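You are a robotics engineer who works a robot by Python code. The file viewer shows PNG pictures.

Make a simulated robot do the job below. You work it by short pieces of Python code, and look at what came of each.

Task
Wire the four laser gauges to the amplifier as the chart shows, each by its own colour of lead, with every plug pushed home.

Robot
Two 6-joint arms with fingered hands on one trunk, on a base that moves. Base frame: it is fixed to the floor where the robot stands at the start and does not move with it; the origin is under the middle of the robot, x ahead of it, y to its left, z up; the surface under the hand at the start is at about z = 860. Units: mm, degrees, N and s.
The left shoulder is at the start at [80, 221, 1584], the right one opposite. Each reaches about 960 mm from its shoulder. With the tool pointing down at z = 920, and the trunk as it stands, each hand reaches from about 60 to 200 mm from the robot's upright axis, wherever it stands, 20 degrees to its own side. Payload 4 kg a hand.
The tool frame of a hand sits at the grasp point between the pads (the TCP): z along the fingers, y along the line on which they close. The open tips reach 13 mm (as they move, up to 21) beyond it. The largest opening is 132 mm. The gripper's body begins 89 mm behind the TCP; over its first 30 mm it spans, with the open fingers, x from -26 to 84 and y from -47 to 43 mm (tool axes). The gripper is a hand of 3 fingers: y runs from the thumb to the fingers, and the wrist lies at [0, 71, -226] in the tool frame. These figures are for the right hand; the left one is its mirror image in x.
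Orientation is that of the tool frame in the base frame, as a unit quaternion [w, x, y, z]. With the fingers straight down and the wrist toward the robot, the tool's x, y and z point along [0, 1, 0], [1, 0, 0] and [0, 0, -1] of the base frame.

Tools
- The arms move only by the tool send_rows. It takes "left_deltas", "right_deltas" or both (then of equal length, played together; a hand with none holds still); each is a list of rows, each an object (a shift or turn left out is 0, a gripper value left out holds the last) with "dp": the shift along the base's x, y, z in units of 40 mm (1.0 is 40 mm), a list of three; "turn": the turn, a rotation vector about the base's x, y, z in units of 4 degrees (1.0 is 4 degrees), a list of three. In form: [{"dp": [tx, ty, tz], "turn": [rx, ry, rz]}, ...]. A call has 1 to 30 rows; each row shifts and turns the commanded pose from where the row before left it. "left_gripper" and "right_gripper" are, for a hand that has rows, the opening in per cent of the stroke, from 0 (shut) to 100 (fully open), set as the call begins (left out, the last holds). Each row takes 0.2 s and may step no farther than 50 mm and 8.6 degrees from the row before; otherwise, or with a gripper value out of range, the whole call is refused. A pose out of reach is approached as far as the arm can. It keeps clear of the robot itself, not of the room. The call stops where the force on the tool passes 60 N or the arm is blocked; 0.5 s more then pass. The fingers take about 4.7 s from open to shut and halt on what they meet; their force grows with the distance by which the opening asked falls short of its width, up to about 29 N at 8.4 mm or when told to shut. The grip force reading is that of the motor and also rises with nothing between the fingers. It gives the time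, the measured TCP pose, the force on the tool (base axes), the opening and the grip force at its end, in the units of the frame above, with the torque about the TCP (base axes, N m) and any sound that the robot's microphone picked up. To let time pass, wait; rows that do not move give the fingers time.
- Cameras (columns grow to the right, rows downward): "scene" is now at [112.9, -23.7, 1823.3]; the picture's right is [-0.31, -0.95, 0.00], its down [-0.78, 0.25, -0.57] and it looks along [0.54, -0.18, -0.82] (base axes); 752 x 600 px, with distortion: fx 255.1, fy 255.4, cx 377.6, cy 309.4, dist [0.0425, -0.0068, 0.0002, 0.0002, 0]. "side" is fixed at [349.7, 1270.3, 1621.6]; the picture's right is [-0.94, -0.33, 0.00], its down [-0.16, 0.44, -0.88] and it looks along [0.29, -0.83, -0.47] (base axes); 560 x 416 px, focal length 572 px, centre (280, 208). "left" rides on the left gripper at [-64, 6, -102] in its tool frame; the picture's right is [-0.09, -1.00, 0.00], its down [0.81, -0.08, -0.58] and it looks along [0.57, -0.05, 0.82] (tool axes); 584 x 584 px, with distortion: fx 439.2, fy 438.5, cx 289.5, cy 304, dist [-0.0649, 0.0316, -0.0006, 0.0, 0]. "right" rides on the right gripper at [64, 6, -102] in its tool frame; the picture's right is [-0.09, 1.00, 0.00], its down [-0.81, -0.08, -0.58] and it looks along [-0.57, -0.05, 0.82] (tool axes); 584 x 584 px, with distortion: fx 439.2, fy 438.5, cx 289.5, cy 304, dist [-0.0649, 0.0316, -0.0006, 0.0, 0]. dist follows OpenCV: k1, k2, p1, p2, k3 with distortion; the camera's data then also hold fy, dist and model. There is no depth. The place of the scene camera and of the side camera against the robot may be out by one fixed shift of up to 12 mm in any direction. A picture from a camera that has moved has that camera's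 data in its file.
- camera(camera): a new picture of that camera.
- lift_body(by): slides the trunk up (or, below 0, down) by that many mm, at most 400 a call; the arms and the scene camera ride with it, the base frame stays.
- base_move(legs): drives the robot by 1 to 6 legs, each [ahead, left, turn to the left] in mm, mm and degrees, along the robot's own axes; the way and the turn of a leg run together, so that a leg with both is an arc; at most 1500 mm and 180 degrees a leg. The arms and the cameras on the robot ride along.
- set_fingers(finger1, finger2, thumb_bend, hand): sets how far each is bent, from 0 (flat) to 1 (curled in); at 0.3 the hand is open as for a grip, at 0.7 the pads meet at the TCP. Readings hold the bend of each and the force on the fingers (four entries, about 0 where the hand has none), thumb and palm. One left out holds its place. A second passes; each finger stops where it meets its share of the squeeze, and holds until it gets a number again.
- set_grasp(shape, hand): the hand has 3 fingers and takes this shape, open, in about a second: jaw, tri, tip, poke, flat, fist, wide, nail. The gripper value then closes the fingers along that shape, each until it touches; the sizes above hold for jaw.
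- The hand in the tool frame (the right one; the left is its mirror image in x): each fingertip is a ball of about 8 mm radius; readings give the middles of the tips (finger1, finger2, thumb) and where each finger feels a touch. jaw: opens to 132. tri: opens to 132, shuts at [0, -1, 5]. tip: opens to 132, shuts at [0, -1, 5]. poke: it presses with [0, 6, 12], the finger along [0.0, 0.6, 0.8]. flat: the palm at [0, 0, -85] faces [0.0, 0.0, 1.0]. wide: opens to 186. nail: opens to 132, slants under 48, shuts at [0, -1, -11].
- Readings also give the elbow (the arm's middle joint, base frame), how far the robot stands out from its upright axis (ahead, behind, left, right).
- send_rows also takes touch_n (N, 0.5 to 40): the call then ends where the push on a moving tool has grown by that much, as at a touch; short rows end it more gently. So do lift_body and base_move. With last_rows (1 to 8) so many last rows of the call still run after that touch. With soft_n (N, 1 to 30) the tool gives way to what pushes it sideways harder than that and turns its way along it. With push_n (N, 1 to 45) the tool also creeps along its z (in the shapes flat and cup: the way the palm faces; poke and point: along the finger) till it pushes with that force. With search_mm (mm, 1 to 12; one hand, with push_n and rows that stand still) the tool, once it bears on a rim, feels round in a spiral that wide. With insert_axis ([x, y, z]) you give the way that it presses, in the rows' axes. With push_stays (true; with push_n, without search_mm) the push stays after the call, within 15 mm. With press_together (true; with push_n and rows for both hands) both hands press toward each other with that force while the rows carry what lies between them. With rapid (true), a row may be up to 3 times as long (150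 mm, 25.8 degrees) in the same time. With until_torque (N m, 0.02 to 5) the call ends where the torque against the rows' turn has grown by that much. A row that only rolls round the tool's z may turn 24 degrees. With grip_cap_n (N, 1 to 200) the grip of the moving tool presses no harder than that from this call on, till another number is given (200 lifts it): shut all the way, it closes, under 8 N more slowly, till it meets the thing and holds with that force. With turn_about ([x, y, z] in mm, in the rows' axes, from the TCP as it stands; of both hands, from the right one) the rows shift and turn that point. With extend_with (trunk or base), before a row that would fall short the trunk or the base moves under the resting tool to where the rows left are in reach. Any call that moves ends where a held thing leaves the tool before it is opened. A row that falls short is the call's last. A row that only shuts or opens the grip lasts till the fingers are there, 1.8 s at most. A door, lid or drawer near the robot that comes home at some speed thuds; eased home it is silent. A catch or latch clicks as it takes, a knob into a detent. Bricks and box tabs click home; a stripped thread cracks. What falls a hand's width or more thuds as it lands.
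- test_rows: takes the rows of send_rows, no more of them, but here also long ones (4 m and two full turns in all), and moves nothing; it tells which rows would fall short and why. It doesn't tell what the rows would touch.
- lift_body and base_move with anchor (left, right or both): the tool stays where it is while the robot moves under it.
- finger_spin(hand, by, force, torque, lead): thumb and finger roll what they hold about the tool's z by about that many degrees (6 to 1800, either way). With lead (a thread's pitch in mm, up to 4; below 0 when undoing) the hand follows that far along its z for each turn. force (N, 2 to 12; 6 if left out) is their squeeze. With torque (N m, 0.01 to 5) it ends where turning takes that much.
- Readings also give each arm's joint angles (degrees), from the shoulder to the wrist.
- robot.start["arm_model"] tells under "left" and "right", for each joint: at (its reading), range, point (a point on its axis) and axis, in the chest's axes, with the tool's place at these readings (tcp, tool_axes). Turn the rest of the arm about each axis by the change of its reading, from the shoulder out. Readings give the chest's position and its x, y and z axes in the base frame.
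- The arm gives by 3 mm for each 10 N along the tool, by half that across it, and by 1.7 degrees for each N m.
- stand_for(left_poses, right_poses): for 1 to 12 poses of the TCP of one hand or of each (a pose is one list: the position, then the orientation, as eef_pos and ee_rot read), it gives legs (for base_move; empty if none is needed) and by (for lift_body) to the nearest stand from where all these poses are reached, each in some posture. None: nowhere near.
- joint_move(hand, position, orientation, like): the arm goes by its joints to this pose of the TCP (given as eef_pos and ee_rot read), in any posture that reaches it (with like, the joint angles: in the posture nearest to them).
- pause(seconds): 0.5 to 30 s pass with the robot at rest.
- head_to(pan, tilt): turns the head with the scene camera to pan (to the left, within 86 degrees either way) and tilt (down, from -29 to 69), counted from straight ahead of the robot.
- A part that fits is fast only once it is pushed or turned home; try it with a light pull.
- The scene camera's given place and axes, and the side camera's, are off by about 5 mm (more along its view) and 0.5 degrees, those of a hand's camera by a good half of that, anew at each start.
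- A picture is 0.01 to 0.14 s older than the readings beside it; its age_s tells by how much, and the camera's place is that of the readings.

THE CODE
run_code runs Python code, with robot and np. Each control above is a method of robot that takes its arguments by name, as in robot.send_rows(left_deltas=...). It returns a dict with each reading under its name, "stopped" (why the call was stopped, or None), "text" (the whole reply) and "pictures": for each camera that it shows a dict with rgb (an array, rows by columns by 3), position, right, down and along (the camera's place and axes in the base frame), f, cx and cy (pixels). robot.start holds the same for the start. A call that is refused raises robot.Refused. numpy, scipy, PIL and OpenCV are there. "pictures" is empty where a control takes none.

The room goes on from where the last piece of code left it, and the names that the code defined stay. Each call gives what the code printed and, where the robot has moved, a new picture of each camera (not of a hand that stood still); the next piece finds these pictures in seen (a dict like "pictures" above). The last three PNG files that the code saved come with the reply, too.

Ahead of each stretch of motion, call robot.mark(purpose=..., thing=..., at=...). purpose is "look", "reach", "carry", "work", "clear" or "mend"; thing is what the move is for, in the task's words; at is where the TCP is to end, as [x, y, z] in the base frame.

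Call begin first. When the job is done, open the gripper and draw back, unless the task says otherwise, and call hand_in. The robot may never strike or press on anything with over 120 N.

Request:
begin()

```text
The code runs in /workdir/runs/start0.
clock: 0.0
left_eef_pos: [441.5, 592.5, 985.6]
left_ee_rot: [0.001, 0.707, 0.707, -0.002]
left_force: [-0.7, -0.6, -0.2]
left_moment: [0.04, -0.06, 0.02]
left_width: 131.8
left_grip_force: 0.1
left_shape: jaw
left_bend: [0.3, 0.3, 0.3]
left_finger forces: [0.1, 0.0, 0.0, 0.0, 0.0, 0.0]
left_fingertips: [[-11.6, 74.2, 4.0], [12.2, 74.5, 5.2], [0.3, -74.9, 5.1]]
left_joint angles: [40.9, 32.2, 0.0, 52.0, -27.3, -113.9, -45.4]
left_elbow: [258.5, 373.8, 1289.5]
right_eef_pos: [611.5, -298.5, 986.3]
right_ee_rot: [-0.001, 0.707, 0.708, -0.001]
right_force: [0.4, -0.3, 1.3]
right_moment: [-0.03, 0.0, 0.0]
right_width: 132.0
right_grip_force: 0.1
right_shape: jaw
right_bend: [0.3, 0.3, 0.3]
right_finger forces: [0.1, 0.0, 0.0, 0.0, 0.0, 0.1]
right_fingertips: [[12.7, 73.8, 5.4], [-12.0, 74.8, 5.0], [0.6, -74.5, 3.8]]
right_joint angles: [7.5, 42.3, 0.0, 34.0, -5.3, -115.9, -8.1]
right_elbow: [357.8, -258.0, 1332.0]
trunk travel left (down, up): [-836.0, 4.0]
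robot x, y, heading: [0.2, 0.9, 0.4]
stands out: [741.0, 290.0, 650.0, 343.0]
chest position: [4.4, 1.6, 1584.3]
chest axes: [[1.0, 0.0, -0.0032], [0.0, 1.0, -0.0008], [0.0032, 0.0008, 1.0]]
head pan, tilt: [-18.0, 54.9]
at 0 s; pictures: scene, right, left, side
```

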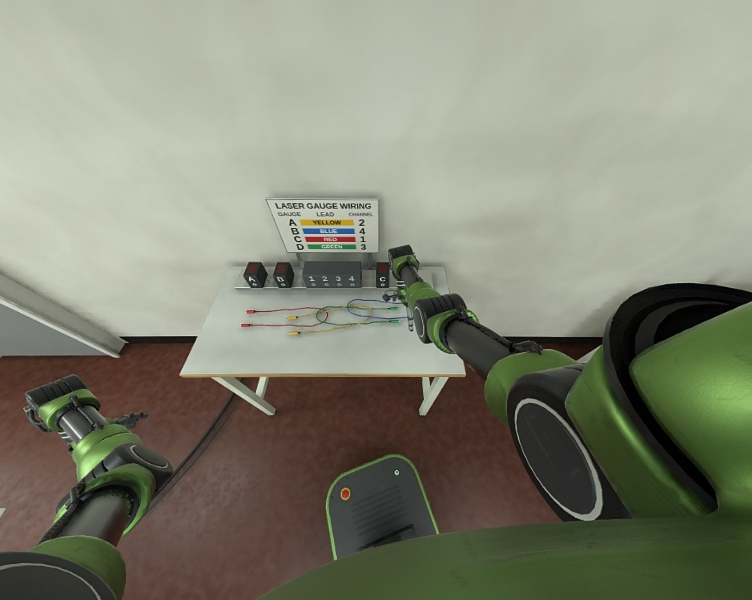

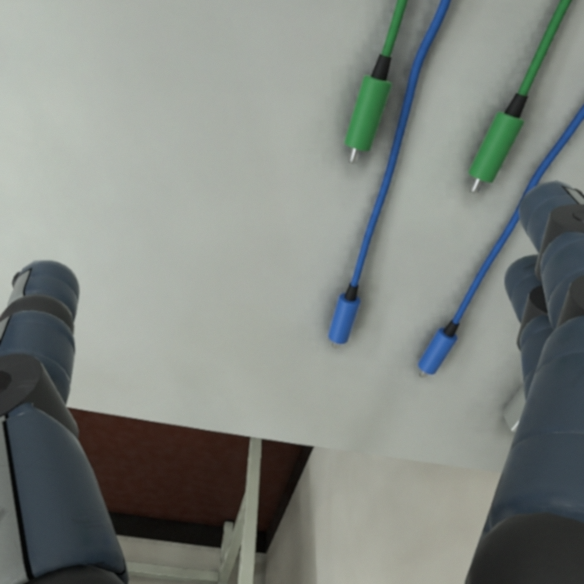

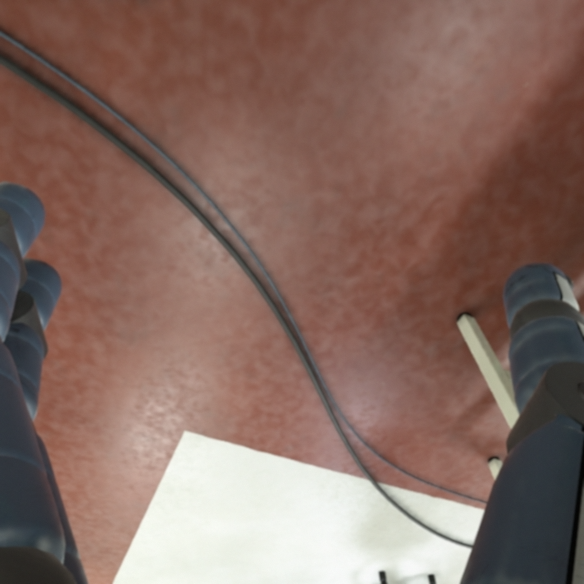

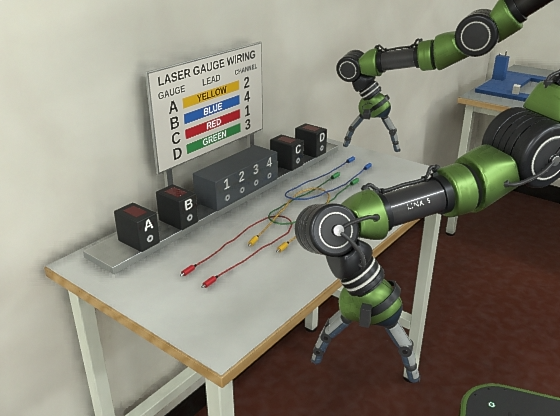

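```python
import cv2, json
from PIL import Image
print(robot.start.keys())
P=robot.start['pictures']
for k,v in P.items():
    print(k,{a:(b if a!='rgb' else b.shape) for a,b in v.items()})
print(robot.start['arm_model'])
def crop(p,x0,y0,x1,y1,s,name):
    im=Image.fromarray(p['rgb'][y0:y1,x0:x1]).resize(((x1-x0)*s,(y1-y0)*s),Image.BICUBIC); im.save(name)
crop(P['scene'],200,180,480,390,5,'a.png')
crop(P['side'],90,100,410,310,4,'b.png')
```

```text
dict_keys(['stopped', 'text', 'clock', 'left_eef_pos', 'left_ee_rot', 'left_force', 'left_moment', 'left_width', 'left_grip_force', 'left_shape', 'left_bend', 'left_finger forces', 'left_fingertips', 'left_joint angles', 'left_elbow', 'right_eef_pos', 'right_ee_rot', 'right_force', 'right_moment', 'right_width', 'right_grip_force', 'right_shape', 'right_bend', 'right_finger forces', 'right_fingertips', 'right_joint angles', 'right_elbow', 'trunk travel left (down, up)', 'robot x, y, heading', 'stands out', 'chest position', 'chest axes', 'head pan, tilt', 'pictures', 'arm_model'])
scene {'position': array([ 112.9,  -23.7, 1823.3]), 'right': array([-0.3096, -0.9509,  0.0017]), 'down': array([-0.7797,  0.2529, -0.5728]), 'along': array([ 0.5442, -0.1787, -0.8197]), 'f': 255.1, 'cx': 377.6, 'cy': 309.4, 'fy': 255.4, 'dist': array([ 0.0425, -0.0068,  0.0002,  0.0002,  0.    ]), 'model': 'radial', 'age_s': 0.034, 'rgb': (600, 752, 3)}
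right {'position': array([ 616.9, -235.3, 1086.7]), 'right': array([ 9.958e-01, -9.220e-02,  2.000e-04]), 'down': array([-0.0754, -0.8136,  0.5764]), 'along': array([-0.053 , -0.574 , -0.8172]), 'f': 439.2, 'cx': 289.5, 'cy': 304.0, 'fy': 438.5, 'dist': array([-0.0649,  0.0316, -0.0006,  0.    ,  0.    ]), 'model': 'radial', 'age_s': 0.042, 'rgb': (584, 584, 3)}
left {'position': array([ 447. ,  529.4, 1087.9]), 'right': array([-9.957e-01, -9.320e-02,  9.000e-04]), 'down': array([-0.0757,  0.8144,  0.5752]), 'along': array([-0.0543,  0.5727, -0.8179]), 'f': 439.2, 'cx': 289.5, 'cy': 304.0, 'fy': 438.5, 'dist': array([-0.0649,  0.0316, -0.0006,  0.    ,  0.    ]), 'model': 'radial', 'age_s': 0.045, 'rgb': (584, 584, 3)}
side {'position': array([ 349.7, 1270.3, 1621.6]), 'right': array([-0.943 , -0.3327,  0.    ]), 'down': array([-0.1562,  0.4429, -0.8829]), 'along': array([ 0.2937, -0.8326, -0.4696]), 'f': 571.5, 'cx': 280.0, 'cy': 208.0, 'age_s': 0.086, 'rgb': (416, 560, 3)}
{'left': {'at': [40.9, 32.17, 0.0, 52.04, -27.3, -113.87, -45.4], 'range': [[-107.0, 107.0], [-66.0, 124.0], [0.0, 0.0], [2.0, 147.0], [-164.0, 164.0], [-115.0, 115.0], [-172.0, 172.0]], 'point': [[74.7, 219.5, 104.2], [75.0, 219.6, 0.5], [120.6, 258.9, -94.5], [251.1, 371.6, -296.0], [330.7, 440.4, -344.5], [505.6, 591.9, -367.4], [460.9, 591.9, -421.2]], 'axis': [[-0.0032, -0.0008, 1.0], [0.6547, -0.7559, 0.0015], [0.0, 0.0, 0.0], [0.6547, -0.7559, 0.0015], [-0.7523, -0.6514, 0.0982], [0.5482, -0.7017, -0.4552], [0.6386, -0.0003, 0.7695]], 'slides': [False, False, False, False, False, False, False], 'tcp': [436.2, 592.0, -593.4], 'tool_axes': [[-0.0003, 1.0, 0.0006], [1.0, 0.0003, 0.0054], [0.0054, 0.0006, -1.0]]}, 'right': {'at': [7.49, 42.27, 0.0, 34.03, -5.33, -115.86, -8.09], 'range': [[-107.0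, 107.0], [-66.0, 124.0], [0.0, 0.0], [2.0, 147.0], [-164.0, 164.0], [-115.0, 115.0], [-172.0, 172.0]], 'point': [[74.7, -222.1, 103.8], [75.0, -222.0, 0.2], [150.3, -231.8, -82.8], [353.7, -258.4, -250.9], [450.4, -271.0, -313.4], [674.6, -300.5, -367.8], [629.9, -300.4, -421.6]], 'axis': [[0.0032, 0.0008, -1.0], [-0.1304, -0.9915, -0.0012], [0.0, 0.0, 0.0], [-0.1304, -0.9915, -0.0012], [0.964, -0.1265, -0.2338], [-0.1083, -0.9901, 0.0892], [-0.6389, 0.0006, -0.7693]], 'slides': [False, False, False, False, False, False, False], 'tcp': [605.1, -300.3, -593.7], 'tool_axes': [[0.0, 1.0, 0.0008], [1.0, 0.0, 0.005], [0.005, 0.0008, -1.0]]}}
at 0 s; pictures: a.png, b.png
```

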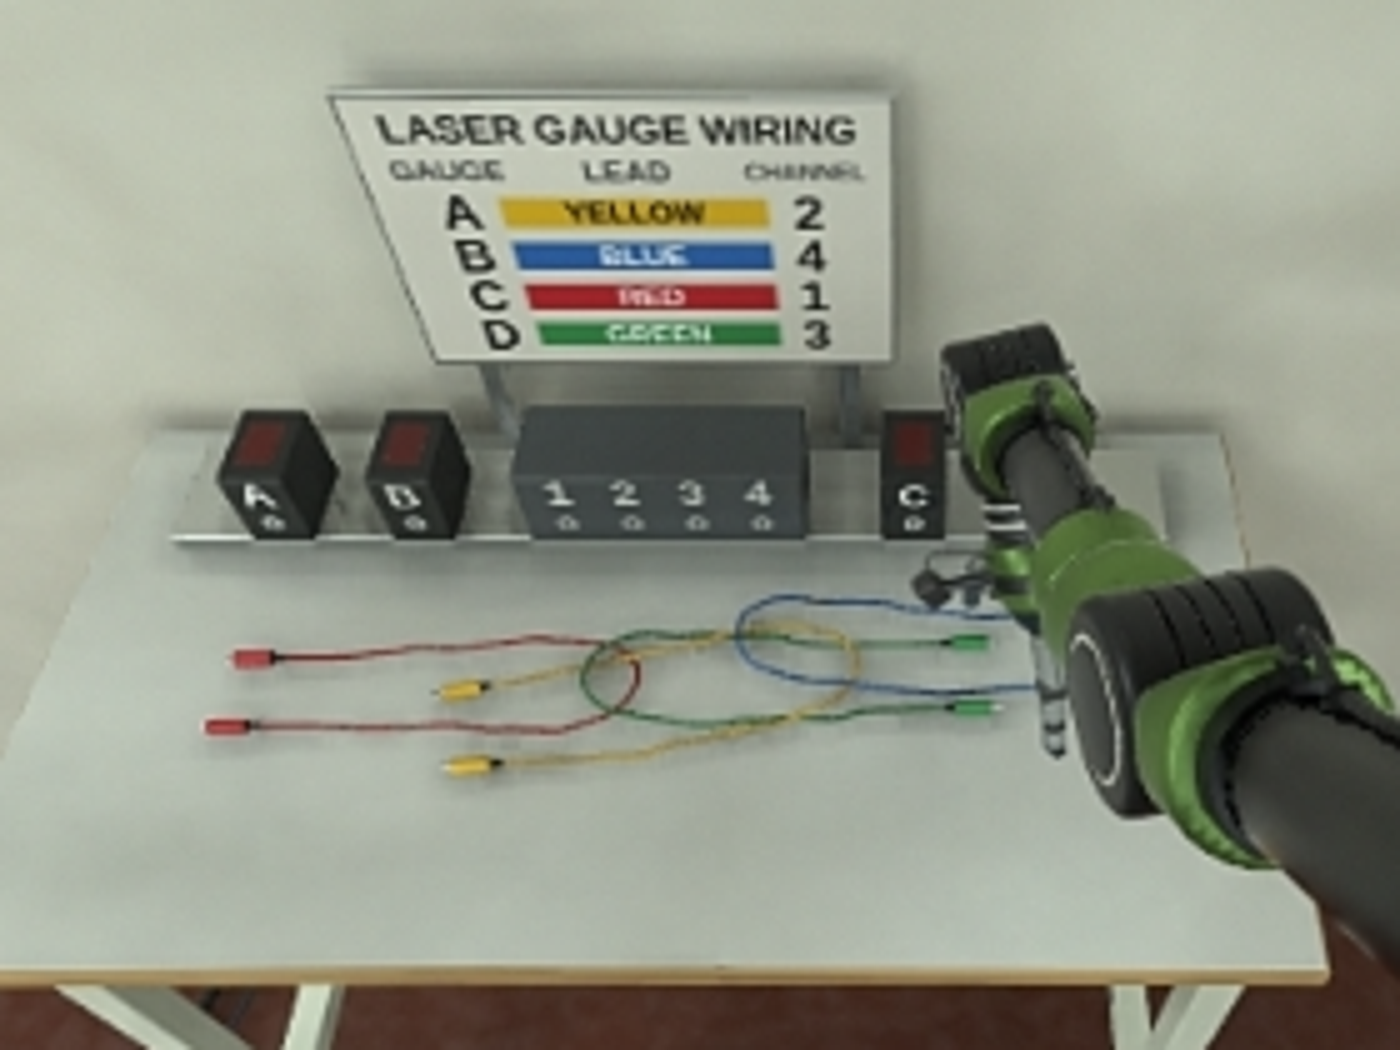

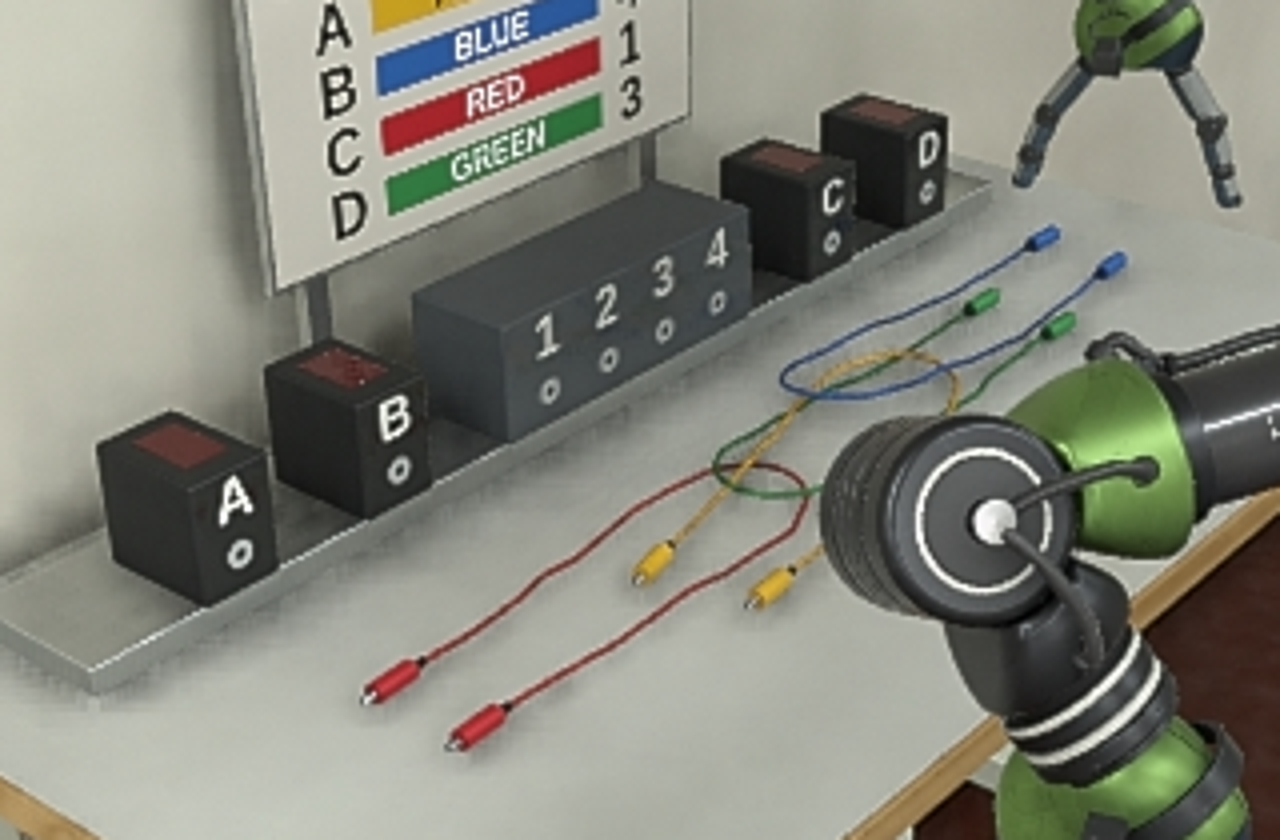

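```python
from scipy.spatial.transform import Rotation as Rot
np.set_printoptions(precision=1,suppress=True,linewidth=160)
def KD(p):
    K=np.array([[p['f'],0,p['cx']],[0,p.get('fy',p['f']),p['cy']],[0,0,1.]])
    D=np.array(p.get('dist',np.zeros(5)),float)
    return K,D
def Rc(p): 
    M=np.array([p['right'],p['down'],p['along']],float).T
    u,s,vt=np.linalg.svd(M); return u@vt
def ray(p,uv):
    K,D=KD(p)
    n=cv2.undistortPointsIter(np.array([[uv]],float),K,D,None,None,(cv2.TERM_CRITERIA_COUNT|cv2.TERM_CRITERIA_EPS,100,1e-9))[0,0]
    d=Rc(p)@np.array([n[0],n[1],1.]); return np.array(p['position'],float),d/np.linalg.norm(d)
def proj(p,X):
    K,D=KD(p); X=np.atleast_2d(np.array(X,float))
    c=(X-p['position'])@Rc(p)
    uv,_=cv2.projectPoints(c,np.zeros(3),np.zeros(3),K,D); return uv[:,0].squeeze()
def onz(p,uv,z):
    o,d=ray(p,uv); return o+d*(z-o[2])/d[2]
def tri(obs):
    A=np.zeros((3,3));b=np.zeros(3);rs=[ray(p,uv) for p,uv in obs]
    for o,d in rs:
        M=np.eye(3)-np.outer(d,d);A+=M;b+=M@o
    X=np.linalg.solve(A,b)
    return X,[round(float(np.linalg.norm(np.cross(X-o,d))),1) for o,d in rs]
def avgpic(cam,n=6):
    ps=[robot.camera(camera=cam)['pictures'][cam] for i in range(n)]
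    p=dict(ps[-1]); p['rgb']=np.mean([q['rgb'].astype(float) for q in ps],0).round().astype(np.uint8); return p
sa=lambda x,y:(200+(x+.5)/5-.5,180+(y+.5)/5-.5)
sb=lambda x,y:(90+(x+.5)/4-.5,100+(y+.5)/4-.5)
pts={'A':((273,523),(240,553)),'B':((414,523),(399,469)),'1':((567,523),(549,391)),'2':((632,523),(609,360)),'3':((697,523),(665,330)),'4':((762,523),(717,302)),'C':((913,523),(832,242)),
'r1':((252,658),(393,681)),'r2':((227,726),(478,726)),'y1':((461,690),(655,563)),'y2':((469,766),(772,588)),'g1':((970,642),(983,302)),'g2':((973,708),(1059,325))}
S,D_=P['scene'],P['side']
for k,(a,b) in pts.items():
    print(k,*tri([(S,sa(*a)),(D_,sb(*b))]), onz(S,sa(*a),867),onz(D_,sb(*b),867))
for uv in [(180,375),(465,374),(229,267),(444,266)]: print(onz(S,uv,860))
R0=P['right']
for k,uv,b in [('g2',(368,113),(1059,325)),('g1',(497,147),(983,302)),('b2',(344,320),(1112,265)),('b1',(437,352),(1044,238))]:
    print(k,onz(R0,uv,867),*tri([(R0,uv),(D_,sb(*b))]))
S2=avgpic('scene',8);D2=avgpic('side',8);R2=avgpic('right',4)
crop(S2,300,285,400,340,14,'a.png')
crop(D2,250,170,350,240,12,'b.png')
crop(R2,300,30,584,400,3,'c.png')
```

```text
A [1026.5  275.2  919.5] [3.4, 3.4] [1074.6  291.8  867. ] [1082.2  197.1  867. ]
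B [985.1 152.9 921. ] [2.6, 2.6] [1033.5  163.1  867. ] [1038.    63.5  867. ]
1 [941.9  19.5 920.4] [1.8, 1.8] [988.3  22.  867. ] [989.6 -78.2 867. ]
2 [922.3 -37.5 921. ] [1.3, 1.3] [968.9 -38.3 867. ] [ 968.2 -140.   867. ]
3 [903.2 -94.5 921.6] [1.2, 1.2] [949.4 -98.7 867. ] [ 947.9 -202.6  867. ]
4 [ 884.9 -151.8  921.4] [1.2, 1.2] [ 929.8 -159.3  867. ] [ 928.2 -264.   867. ]
C [ 840.1 -284.4  922.3] [0.4, 0.4] [ 884.2 -300.3  867. ] [ 879.4 -408.   867. ]
r1 [908.8 313.4 879.8] [2.9, 2.9] [915.7 317.4 867. ] [922.2 294.3 867. ]
r2 [843.4 336.6 878.9] [3.6, 3.6] [848.  340.4 867. ] [855.7 318.7 867. ]
y1 [816.2 142.6 880.3] [2.2, 2.2] [823.4 144.8 867. ] [827.2 120.2 867. ]
y2 [737.5 145.9 880. ] [2.6, 2.6] [743.  148.1 867. ] [747.2 123.8 867. ]
g1 [ 722.3 -299.8  882.9] [0.1, 0.1] [ 732.6 -304.4  867. ] [ 730.5 -333.8  867. ]
g2 [ 656.9 -278.4  882.5] [1.1, 1.1] [ 664.6 -282.4  867. ] [ 664.5 -312.1  867. ]
[695.1 579.6 860. ]
[ 356.2 -462.4  860. ]
[1239.2  408.6  860. ]
[ 907.7 -647.8  860. ]
g2 [ 649.8 -282.8  867. ] [ 652.6 -278.9  882.6] [5.2, 5.2]
g1 [ 714.  -304.1  867. ] [ 716.1 -300.7  879.9] [7.1, 7.1]
b2 [ 635.7 -405.1  867. ] [ 636.8 -385.7  891. ] [3.2, 3.2]
b1 [ 697.3 -438.   867. ] [ 696.  -417.8  890.2] [6.7, 6.7]
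at 0 s; pictures: a.png, b.png, c.png
```

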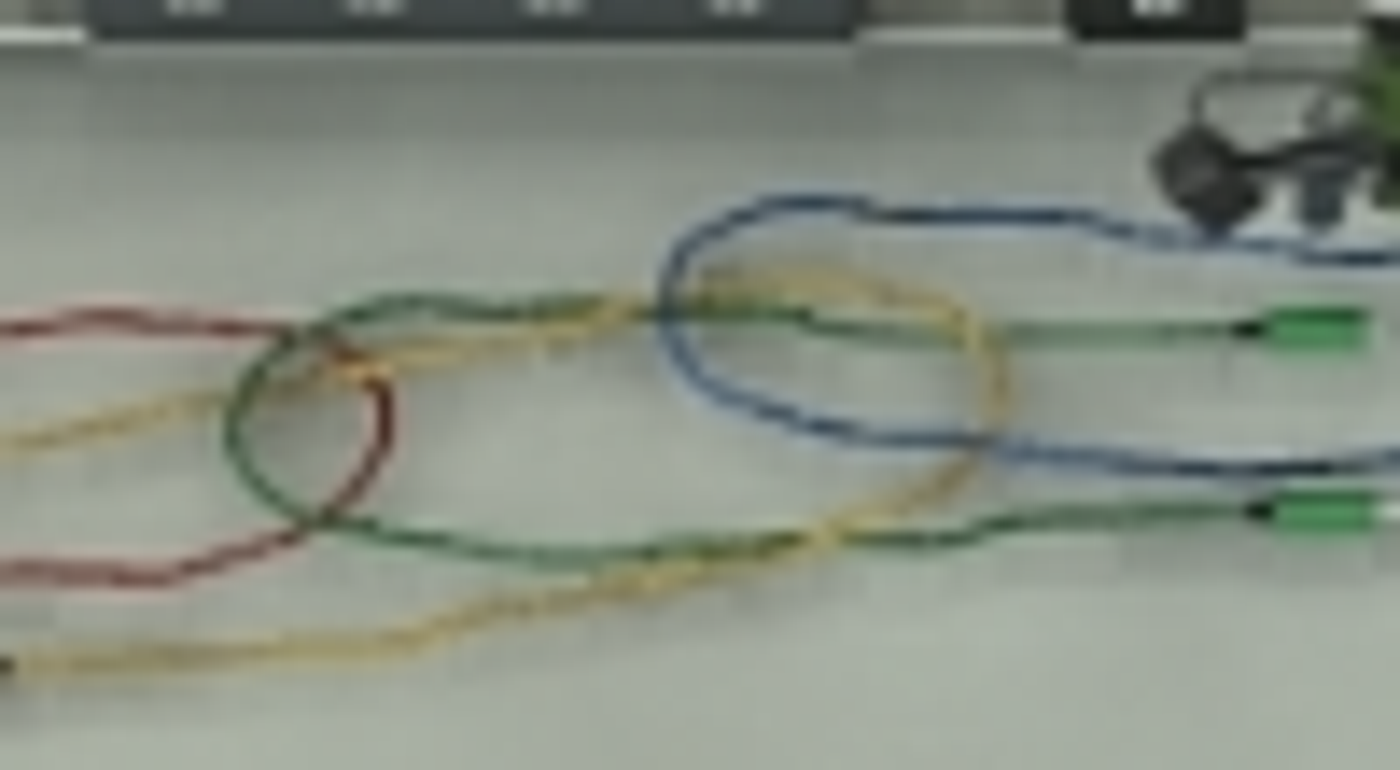

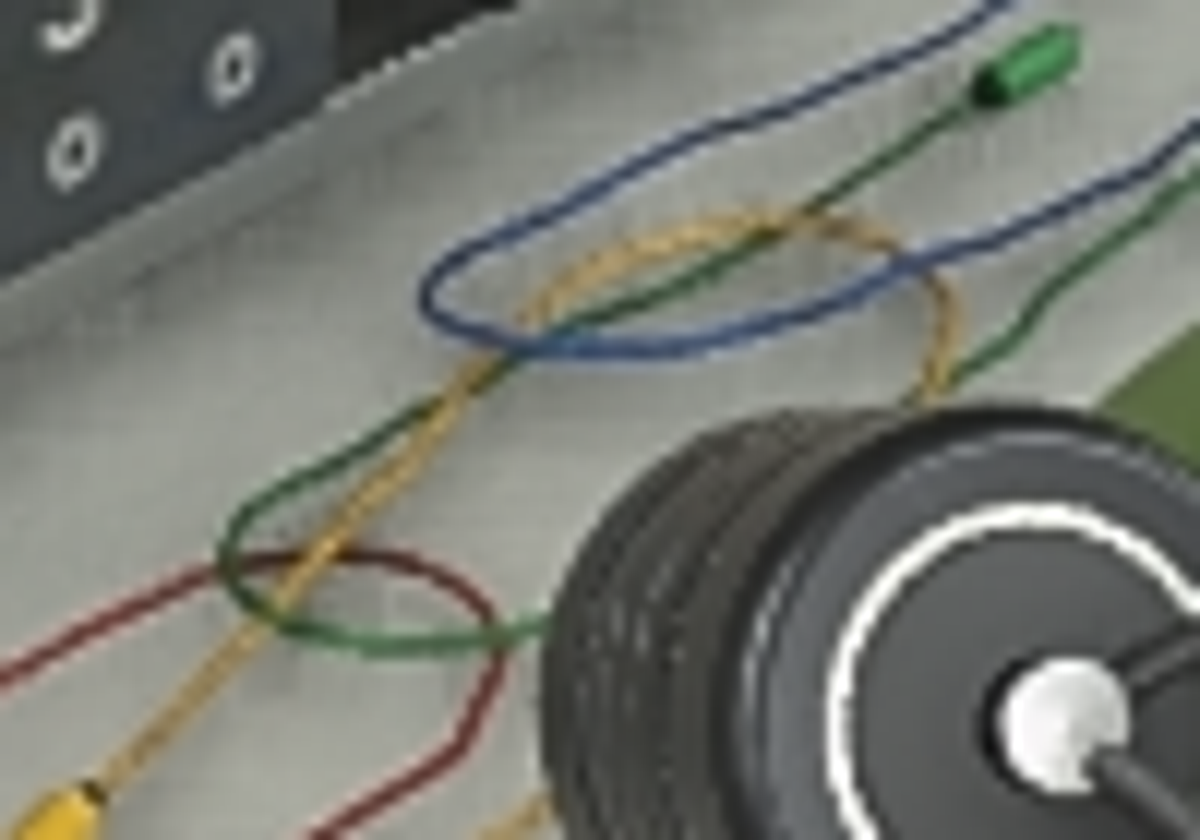

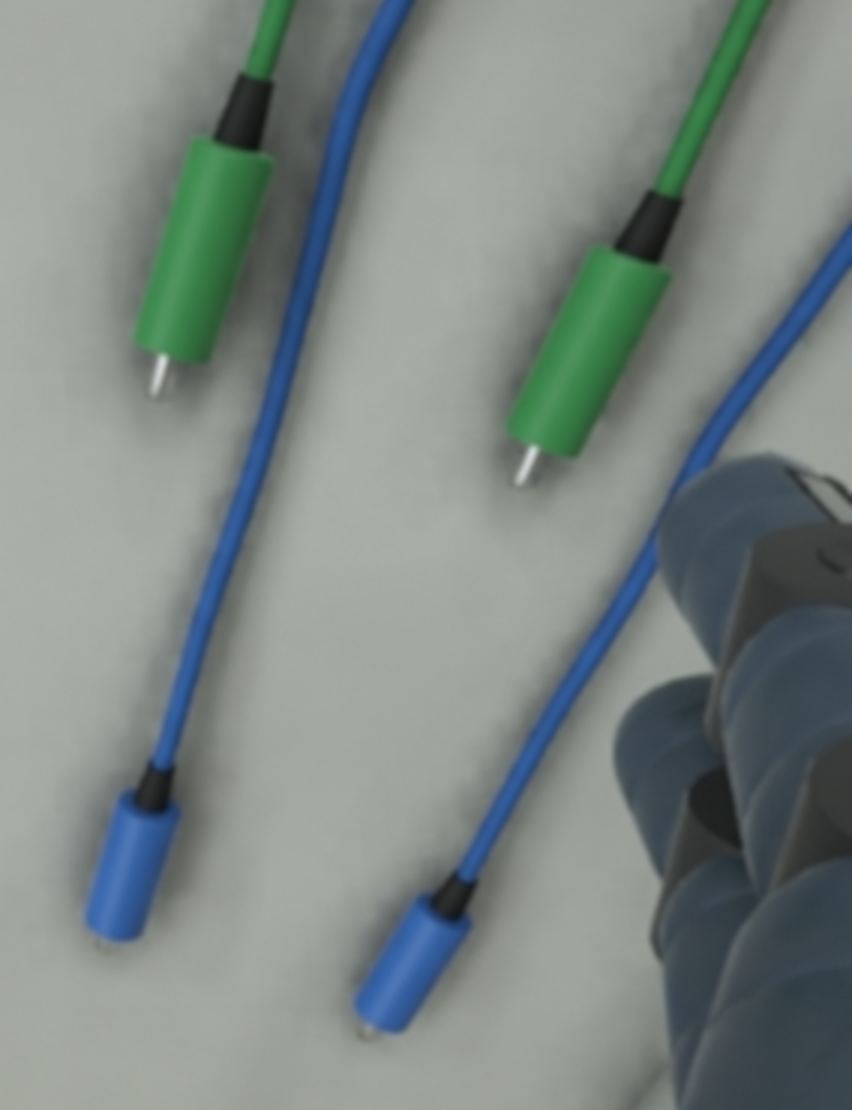

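```python
th=np.radians(-18.0); U=np.array([np.cos(th),np.sin(th),0]);V=np.array([-np.sin(th),np.cos(th),0]);Z=np.array([0,0,1.])
TB=np.array([U,V,Z]).T
toT=lambda X:np.array(X)@TB
toB=lambda X:TB@np.array(X,float)
sc=lambda x,y:(300+(x+.5)/3-.5,30+(y+.5)/3-.5)
for n,uv in [('g2 rearL',(192,138)),('g2 rearR',(275,158)),('g2 frontL',(136,343)),('g2 frontR',(208,360)),('tip',(156,399)),('boot',(258,77)),
 ('g1 rearL',(596,246)),('g1 rearR',(672,270)),('g1 frontL',(507,432)),('g1 frontR',(577,455)),('tip',(519,487)),('boot',(666,194))]:
    print(n,toT(onz(R2,sc(*uv),867.5)))
for uv in [(326,500),(345,470),(380,460),(410,456),(425,480),(385,535)]:
    print(uv,onz(S,uv,250),onz(S,uv,350))
for uv in [(272,413),(422,414)]: print('leg',toT(onz(S,uv,0)))
for n,a,b in [('amp top FL',(512,474),(503,328)),('amp top FR',(808,474),(749,208)),('amp bot FL',(533,538),(508,441)),('amp top BL',(527,407),(413,291)),('chart BL',(436,361),(277,289)),('chart BR',(891,360),(690,117)),('A top FL',(219,476),(189,492))]:
    X,e=tri([(S,sa(*a)),(D_,sb(*b))]);print(n,toT(X),e)
X,e=tri([(S,sa(329,96)),(D_,(148,72))]);print('chart TL',toT(X),e)
AM=robot.start['arm_model']
def fk(hand,q):
    m=AM[hand];R=np.eye(3);t=np.zeros(3);pts=[]
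    for i in range(7):
        a=np.array(m['axis'][i]);p=np.array(m['point'][i]);pts.append(R@p+t)
        if np.linalg.norm(a)<.5: continue
        Ri=Rot.from_rotvec(a/np.linalg.norm(a)*np.radians(q[i]-m['at'][i])).as_matrix()
        t=t+R@(p-Ri@p);R=R@Ri
    return R@np.array(m['tcp'])+t,R@np.array(m['tool_axes']).T,pts
from scipy.optimize import least_squares
idx=[0,1,3,4,5,6]
def ik(hand,p,R,q0=None):
    m=AM[hand];q0=np.array(m['at'] if q0 is None else q0,float)
    def f(x):
        q=np.zeros(7);q[idx]=x;pp,RR,_=fk(hand,q)
        return np.r_[pp-p,200*Rot.from_matrix(RR@R.T).as_rotvec()]
    s=least_squares(f,q0[idx]);q=np.zeros(7);q[idx]=s.x
    return q,np.linalg.norm(s.fun)
RD=np.array([[0,1,0],[1,0,0],[0,0,-1.]]).T
Rz=lambda a:Rot.from_euler('z',a,degrees=True).as_matrix()
def chk(hand,stand,poses):
    su,sv,sh,dz=stand
    for n,p,yaw in poses:
        pc=Rz(-sh)@(np.array(p,float)-[su,sv,0])-[4,0,1580+dz]
        q,e=ik(hand,pc,Rz(yaw-sh)@RD);print('  ',n,q[idx],round(e,1))
RP=[('b1',(798,-201,873),-10),('b1up',(798,-201,950),-10),('b2',(730,-189,873),0),('g2',(711,-62,873),0),('g2up',(711,-62,950),0),('4',(865,129,912),90),('B',(865,450,912),90),('D',(865,-140,912),90),('3',(865,189,912),90)]
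for st in [(250,218,0,-50),(280,300,0,-80),(300,380,0,-130),(280,250,15,-60)]:
    print(st);chk('right',st,RP)
crop(R2,0,200,200,584,3,'a.png');crop(R2,420,150,584,584,3,'b.png')
crop(D2,290,230,440,400,7,'c.png')
```

```text
g2 rearL [698.4 -53.2 867.5]
g2 rearR [711.5 -53.  867.5]
g2 frontL [698.9 -84.5 867.5]
g2 frontR [711.2 -84.4 867.5]
tip [704.8 -92.6 867.5]
boot [705.3 -43.1 867.5]
g1 rearL [765.5 -53.1 867.5]
g1 rearR [779.3 -53.6 867.5]
g1 frontL [764.9 -84.2 867.5]
g1 frontR [778.6 -85.1 867.5]
tip [771.2 -92.8 867.5]
boot [772.6 -43.6 867.5]
(326, 500) [159.2 223.  250. ] [156.2 207.3 350. ]
(345, 470) [247.8 106.9 250. ] [239.2  98.6 350. ]
(380, 460) [232.9 -78.8 250. ] [225.3 -75.3 350. ]
(410, 456) [ 201.  -236.3  250. ] [ 195.4 -222.8  350. ]
(425, 480) [  82.  -268.9  250. ] [  83.9 -253.3  350. ]
(385, 535) [-48.2  -9.5 250. ] [-38.  -10.4 350. ]
leg [540.1 718.8   0. ]
leg [ 530.2 -290.1    0. ]
amp top FL [894.1 346.2 980.5] [1.2, 1.2]
amp top FR [894.8  83.6 979.5] [0.3, 0.3]
amp bot FL [893.2 347.2 896.2] [2.8, 2.8]
amp top BL [976.  345.6 983.3] [2.2, 2.2]
chart BL [1013.3  430.  1004.6] [2.4, 2.4]
chart BR [1012.     9.1 1003.8] [1.7, 1.7]
A top FL [897.4 606.2 972.8] [1.4, 1.4]
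chart TL [1011.3  432.  1266.5] [2.2, 2.2]
(250, 218, 0, -50)
   b1 [ 21.3  47.3  12.1  -7.4 -98.9  -9.8] 0.1
   b1up [  21.3   33.5   52.    -8.9 -124.8  -13.7] 0.0
   b2 [  21.5   22.1   57.4  -15.4 -116.8  -23.8] 0.0
   g2 [   7.4   12.7   71.    -5.7 -123.5   -8.8] 0.0
   g2up [   7.3   11.4   85.6   -7.  -136.8  -10.7] 0.0
   4 [-20.8  34.9  43.1 -37.  -93.8 -66.4] 0.0
   B [-43.9  54.4  12.1 -27.4 -79.5 -37.4] 85.8
   D [  7.   26.9  56.5 -40.4 -80.6 -91.2] 0.0
   3 [-26.2  43.5  27.2 -35.2 -91.  -58. ] 0.0
(280, 300, 0, -80)
   b1 [  29.9   40.3   31.7  -13.6 -109.9  -20.1] 0.0
   b1up [  29.9   34.4   55.5  -16.1 -127.3  -25.3] 0.0
   b2 [  31.3   22.5   62.   -22.4 -118.4  -35.9] 0.0
   g2 [  18.4   10.    79.7  -14.9 -127.4  -23.4] 0.0
   g2up [  18.4   10.    92.5  -18.4 -139.7  -28.5] 0.0
   4 [-13.5  22.2  69.  -39.3 -99.6 -80.4] 0.0
   B [-41.1  55.1  12.1 -28.8 -89.6 -42.8] 28.6
   D [  16.3   23.4   67.1  -38.9  -80.1 -103. ] 0.0
   3 [ -19.8   25.4   64.   -38.2 -102.2  -74.3] 0.0
(300, 380, 0, -130)
   b1 [  37.3   43.6   34.6  -18.9 -113.8  -29.4] 0.0
   b1up [  37.3   39.8   54.5  -22.4 -129.   -36. ] 0.0
   b2 [  39.5   26.8   63.6  -28.4 -120.2  -47.5] 0.0
   g2 [  28.7   11.8   85.6  -24.4 -131.3  -39.4] 0.0
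   g2up [  28.7   13.4   96.5  -30.5 -142.3  -47.7] 0.0
   4 [  -4.9   16.7   85.3  -41.  -102.4  -94.2] 0.0
   B [ -36.8   38.8   49.9  -33.6 -111.7  -59.5] 0.0
   D [  25.1   24.8   73.3  -36.2  -80.7 -114.8] 0.0
   3 [ -11.8   18.1   83.3  -41.  -106.4  -88.5] 0.0
(280, 250, 15, -60)
   b1 [  45.8   26.    53.1  -14.9 -116.5  -22.9] 0.0
   b1up [  45.8   23.3   70.3  -17.6 -130.5  -27.8] 0.0
   b2 [  47.5   12.7   72.8  -23.4 -118.8  -37.6] 0.0
   g2 [  32.9    1.    87.2  -14.3 -126.2  -22.4] 0.0
   g2up [  32.9    0.7  100.4  -17.5 -138.6  -27.1] 0.0
   4 [  -2.6   14.3   77.   -38.9 -102.4  -77.3] 0.0
   B [-30.8  53.   12.1 -26.6 -91.3 -38.5] 20.9
   D [  30.6   13.5   78.2  -38.9  -81.4 -103.2] 0.0
   3 [  -9.3   18.    71.8  -37.4 -105.3  -70.9] 0.0
at 0 s; pictures: a.png, b.png, c.png
```

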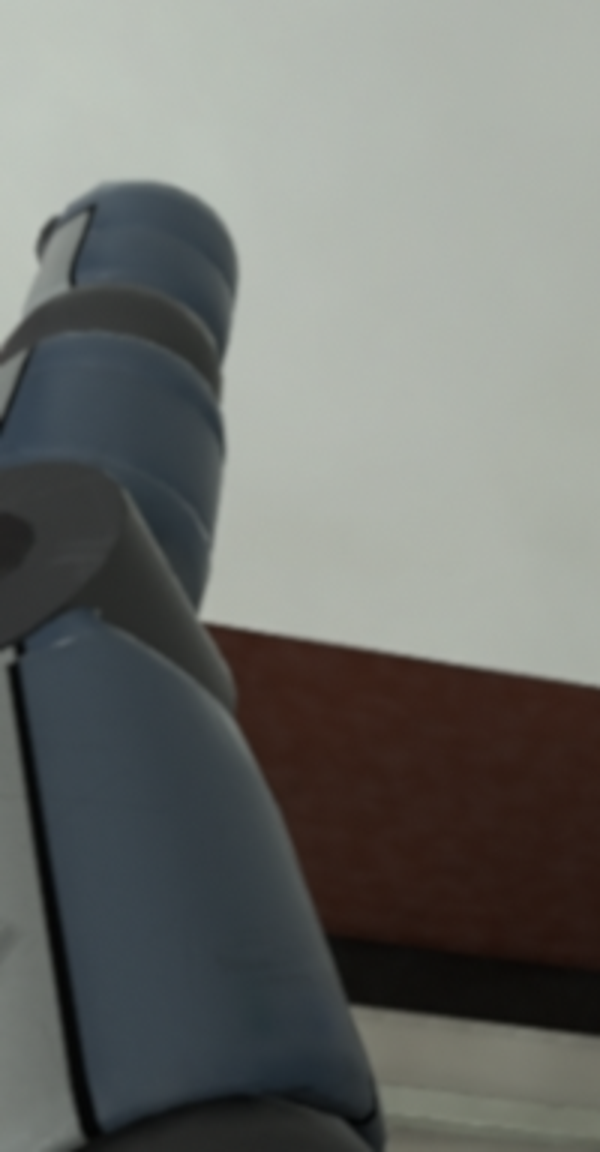

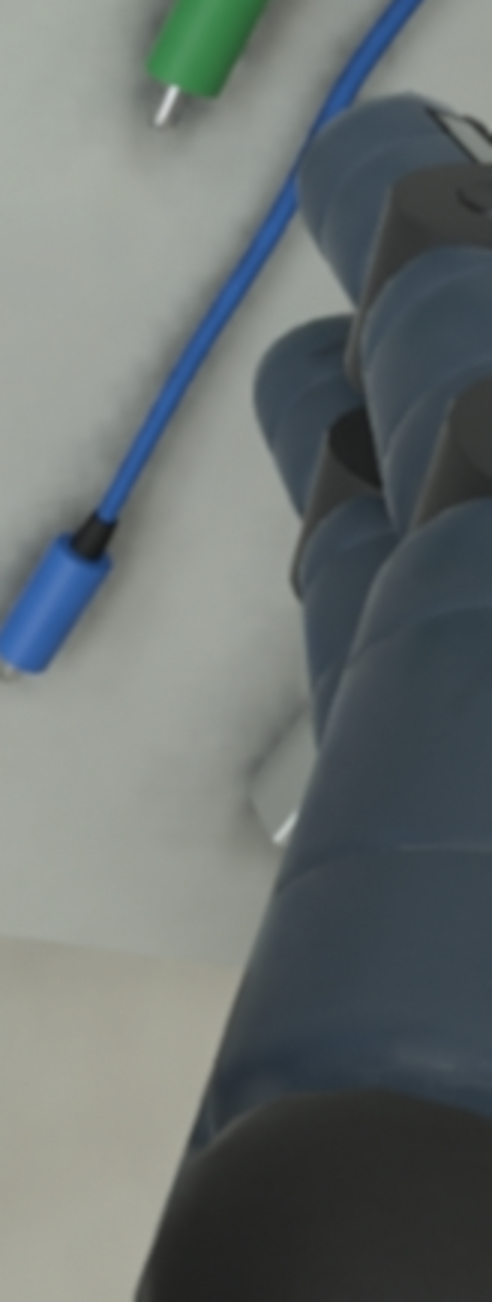

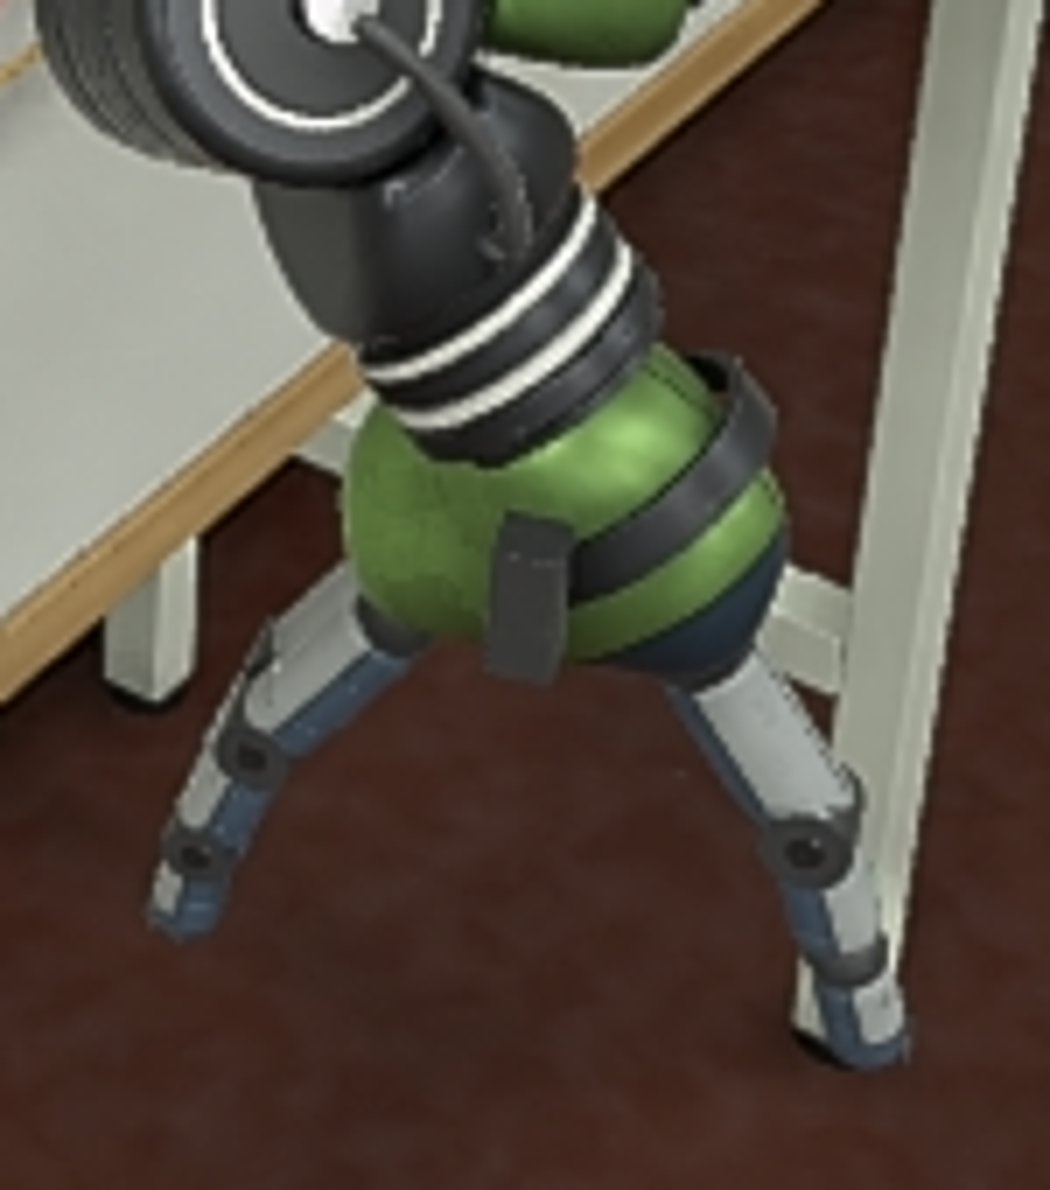

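```python
m=AM['right'];pt=np.array(m['point'])
L1=np.linalg.norm(pt[3]-pt[1]);L2=np.linalg.norm(pt[5]-pt[3]);print(L1,L2)
fa=np.array(m['axis'][4]);off=np.arcsin(-(pt[5]-pt[3])[2]/L2)-np.arcsin(-fa[2]);print(np.degrees(off))
def quick(sh,p,yaw):
    y=Rz(yaw)@[1,0,0];w=np.array(p,float)+71*y+[0,0,226];d=w-sh;r=np.hypot(d[0],d[1]);L=np.linalg.norm(d)
    if L>L1+L2-6: return None
    el=np.arctan2(-d[2],r);b=np.arccos((L2**2+L**2-L1**2)/(2*L2*L));e=el-b-off
    f=np.array([d[0]/r*np.cos(e),d[1]/r*np.cos(e),-np.sin(e)]);a=-.643*y+[0,0,-.766]
    return np.degrees(np.arccos(f@a))
def intervals(su,sv,poses):
    out=[]
    for n,p,yaw in poses:
        ok=[dz for dz in range(-400,5,5) if (lambda j:j is not None and j<114)(quick(np.array([su,sv,1580.+dz]),p,yaw))]
        out.append((n,min(ok),max(ok)) if ok else (n,None))
    return out
RP=[('b1',(798,-195,873),-10),('b2',(730,-183,873),0),('g1',(772,-62,873),0),('g2',(705,-62,873),0),('4',(865,129,912),90),('B',(865,450,912),90),('D',(865,-140,912),90),('3',(865,189,912),90)]
for su in (280,340,400,460):
    for sv in (0,100,160,220,280):
        print(su,sv,intervals(su,sv,RP))
```

```text
376.8950251727926 344.1145594129955
6.338458491417422
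280 0 [('b1', None), ('b2', -60, -30), ('g1', -65, -45), ('g2', -20, 0), ('4', -240, -85), ('B', None), ('D', -385, -40), ('3', -240, -125)]
280 100 [('b1', None), ('b2', -105, -85), ('g1', -85, -75), ('g2', -40, 0), ('4', -275, -45), ('B', None), ('D', -400, -70), ('3', -250, -65)]
280 160 [('b1', None), ('b2', -150, -135), ('g1', -110, -105), ('g2', -60, -20), ('4', -305, -35), ('B', -280, -250), ('D', -400, -105), ('3', -275, -45)]
280 220 [('b1', None), ('b2', -205, -205), ('g1', -145, -145), ('g2', -90, -55), ('4', -345, -35), ('B', -245, -165), ('D', -400, -150), ('3', -305, -35)]
280 280 [('b1', None), ('b2', None), ('g1', None), ('g2', -125, -100), ('4', -390, -40), ('B', -235, -110), ('D', -400, -225), ('3', -345, -35)]
340 0 [('b1', -65, -50), ('b2', -30, 0), ('g1', -25, 0), ('g2', None), ('4', -180, 0), ('B', None), ('D', -330, 0), ('3', -170, -35)]
340 100 [('b1', -115, -110), ('b2', -70, -15), ('g1', -45, 0), ('g2', -10, 0), ('4', -220, 0), ('B', -225, -205), ('D', -400, 0), ('3', -195, 0)]
340 160 [('b1', None), ('b2', -105, -60), ('g1', -65, -25), ('g2', -30, 0), ('4', -255, 0), ('B', -185, -120), ('D', -400, -15), ('3', -220, 0)]
340 220 [('b1', None), ('b2', -150, -115), ('g1', -95, -60), ('g2', -60, 0), ('4', -295, 0), ('B', -170, -65), ('D', -400, -55), ('3', -255, 0)]
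340 280 [('b1', None), ('b2', -210, -195), ('g1', -130, -110), ('g2', -90, -30), ('4', -335, 0), ('B', -170, -25), ('D', -400, -105), ('3', -295, 0)]
400 0 [('b1', -30, 0), ('b2', -10, 0), ('g1', None), ('g2', None), ('4', -135, 0), ('B', None), ('D', -295, 0), ('3', -120, 0)]
400 100 [('b1', -70, -40), ('b2', -50, 0), ('g1', -15, 0), ('g2', 0, 0), ('4', -180, 0), ('B', -145, -100), ('D', -365, 0), ('3', -150, 0)]
400 160 [('b1', -110, -85), ('b2', -80, 0), ('g1', -35, 0), ('g2', -20, 0), ('4', -220, 0), ('B', -120, -40), ('D', -400, 0), ('3', -180, 0)]
400 220 [('b1', -160, -150), ('b2', -120, -50), ('g1', -60, 0), ('g2', -45, 0), ('4', -260, 0), ('B', -115, 0), ('D', -400, 0), ('3', -220, 0)]
400 280 [('b1', None), ('b2', -175, -115), ('g1', -95, -40), ('g2', -75, 0), ('4', -300, 0), ('B', -120, 0), ('D', -400, -30), ('3', -260, 0)]
460 0 [('b1', -5, 0), ('b2', 0, 0), ('g1', None), ('g2', None), ('4', -95, 0), ('B', -170, -170), ('D', -275, 0), ('3', -80, 0)]
460 100 [('b1', -45, 0), ('b2', -40, 0), ('g1', 0, 0), ('g2', None), ('4', -155, 0), ('B', -90, -30), ('D', -340, 0), ('3', -115, 0)]
460 160 [('b1', -75, -25), ('b2', -70, 0), ('g1', -20, 0), ('g2', -15, 0), ('4', -195, 0), ('B', -75, 0), ('D', -380, 0), ('3', -155, 0)]
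460 220 [('b1', -120, -80), ('b2', -110, 0), ('g1', -45, 0), ('g2', -40, 0), ('4', -240, 0), ('B', -70, 0), ('D', -400, 0), ('3', -195, 0)]
460 280 [('b1', -175, -155), ('b2', -155, -60), ('g1', -75, 0), ('g2', -70, 0), ('4', -280, 0), ('B', -85, 0), ('D', -400, 0), ('3', -240, 0)]
at 0 s; pictures: none, as the robot has not moved
```

```python
last=dict(robot.start)
LOG=[]
def q2R(q): return Rot.from_quat([q[1],q[2],q[3],q[0]]).as_matrix()
def pose(hand,r=None):
    r=r or last; return np.array(r[hand+'_eef_pos'],float),q2R(r[hand+'_ee_rot'])
def RT(yaw): return TB@Rz(yaw)@RD
def show(r,hand):
    p,R=pose(hand,r);e=Rot.from_matrix(TB.T@R@RD.T).as_euler('zyx',degrees=True)
    print('t',r['clock'],'stop',r['stopped'],'| T',toT(p),'yaw,rv,ru',e,'F',toT(r[hand+'_force']),'w',r[hand+'_width'],'grip',r[hand+'_grip_force'],'ff',r[hand+'_finger forces'],'tips',r[hand+'_fingertips'],'q',r[hand+'_joint angles'],'chest z',r['chest position'][2])
    known=set(robot.start.keys())
    for k in r:
        if k not in known: print('   ',k,r[k])
def upd(r):
    global last
    last=r; LOG.append({k:v for k,v in r.items() if k!='pictures'}); return r
def mkrows(hand,way,R1=None,n=None,step=30,rstep=6,rspan=(0,1),ease=True):
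    p0,R0=pose(hand);pts=np.array([p0]+[np.array(w,float) for w in way])
    for it in range(4 if len(pts)>2 else 0):   # round the corners
        new=[pts[0]]
        for i in range(1,len(pts)-1):
            for nb in (pts[i-1],pts[i+1]):
                d=nb-pts[i];L=np.linalg.norm(d);new.append(pts[i]+d*min(.25,25/max(L,1e-6)))
        pts=np.array(new+[pts[-1]])
    s=np.r_[0,np.cumsum(np.linalg.norm(np.diff(pts,axis=0),axis=1))]
    rv=np.zeros(3) if R1 is None else np.degrees(Rot.from_matrix(R1@R0.T).as_rotvec())
    if n is None: n=int(min(30,max(2,np.ceil(1.5*max(s[-1]/step,np.linalg.norm(rv)/rstep/(rspan[1]-rspan[0]))))))
    t=np.linspace(0,1,n+1);e=(3*t**2-2*t**3) if ease else t
    X=np.array([np.interp(e*s[-1],s,pts[:,k]) for k in range(3)]).T
    a=np.clip((e-rspan[0])/(rspan[1]-rspan[0]),0,1)
    return [{'dp':((X[i+1]-X[i])/40).tolist(),'turn':(rv*(a[i+1]-a[i])/4).tolist()} for i in range(n)]
def send(hand,rows,grip=None,**kw):
    a={hand+'_deltas':rows}
    if grip is not None: a[hand+'_gripper']=grip/132*100
    r=upd(robot.send_rows(**a,**kw));show(r,hand);return r
def test(hand,rows):
    r=robot.test_rows(**{hand+'_deltas':rows});print(r['text'][:700])
print(toT(pose('right')[0]))
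for f in np.linspace(0,1,7):
    chk('right',(317*f,346*f,18,-10 if f else -25),[('a',(668,-160,918),18)])
rows=mkrows('right',[toB((668,-160,918))]);test('right',rows)
```

```text
[673.8 -94.9 986.3]
   a [  13.4   49.3   12.1   -8.8 -100.5  -11.9] 0.8
   a [  19.    28.9   47.4  -13.4 -114.3  -20.3] 0.0
   a [  25.9   18.6   63.5  -18.7 -118.   -29.4] 0.0
   a [  34.2   11.5   73.4  -24.2 -117.7  -39.2] 0.0
   a [  43.8    6.8   79.6  -29.4 -114.6  -49.4] 0.0
   a [  54.4    4.3   82.7  -33.8 -109.5  -59.5] 0.0
   a [  65.5    4.1   82.9  -37.1 -103.1  -68.9] 0.0
right hand would fall short: row 3, 4 (row 3: the arm is stretched; short by 10.0 mm and 0.0 degrees; the last pose is in reach with the trunk moved by -50.0 mm; with extend_with the robot looks for a place from which the rows are in reach)
right fingertips at the last pose, as now bent (base frame): [[658.0, -347.0, 914.0], [658.0, -371.0, 914.0], [509.0, -359.0, 915.0]]
at 0 s; pictures: scene, side
```

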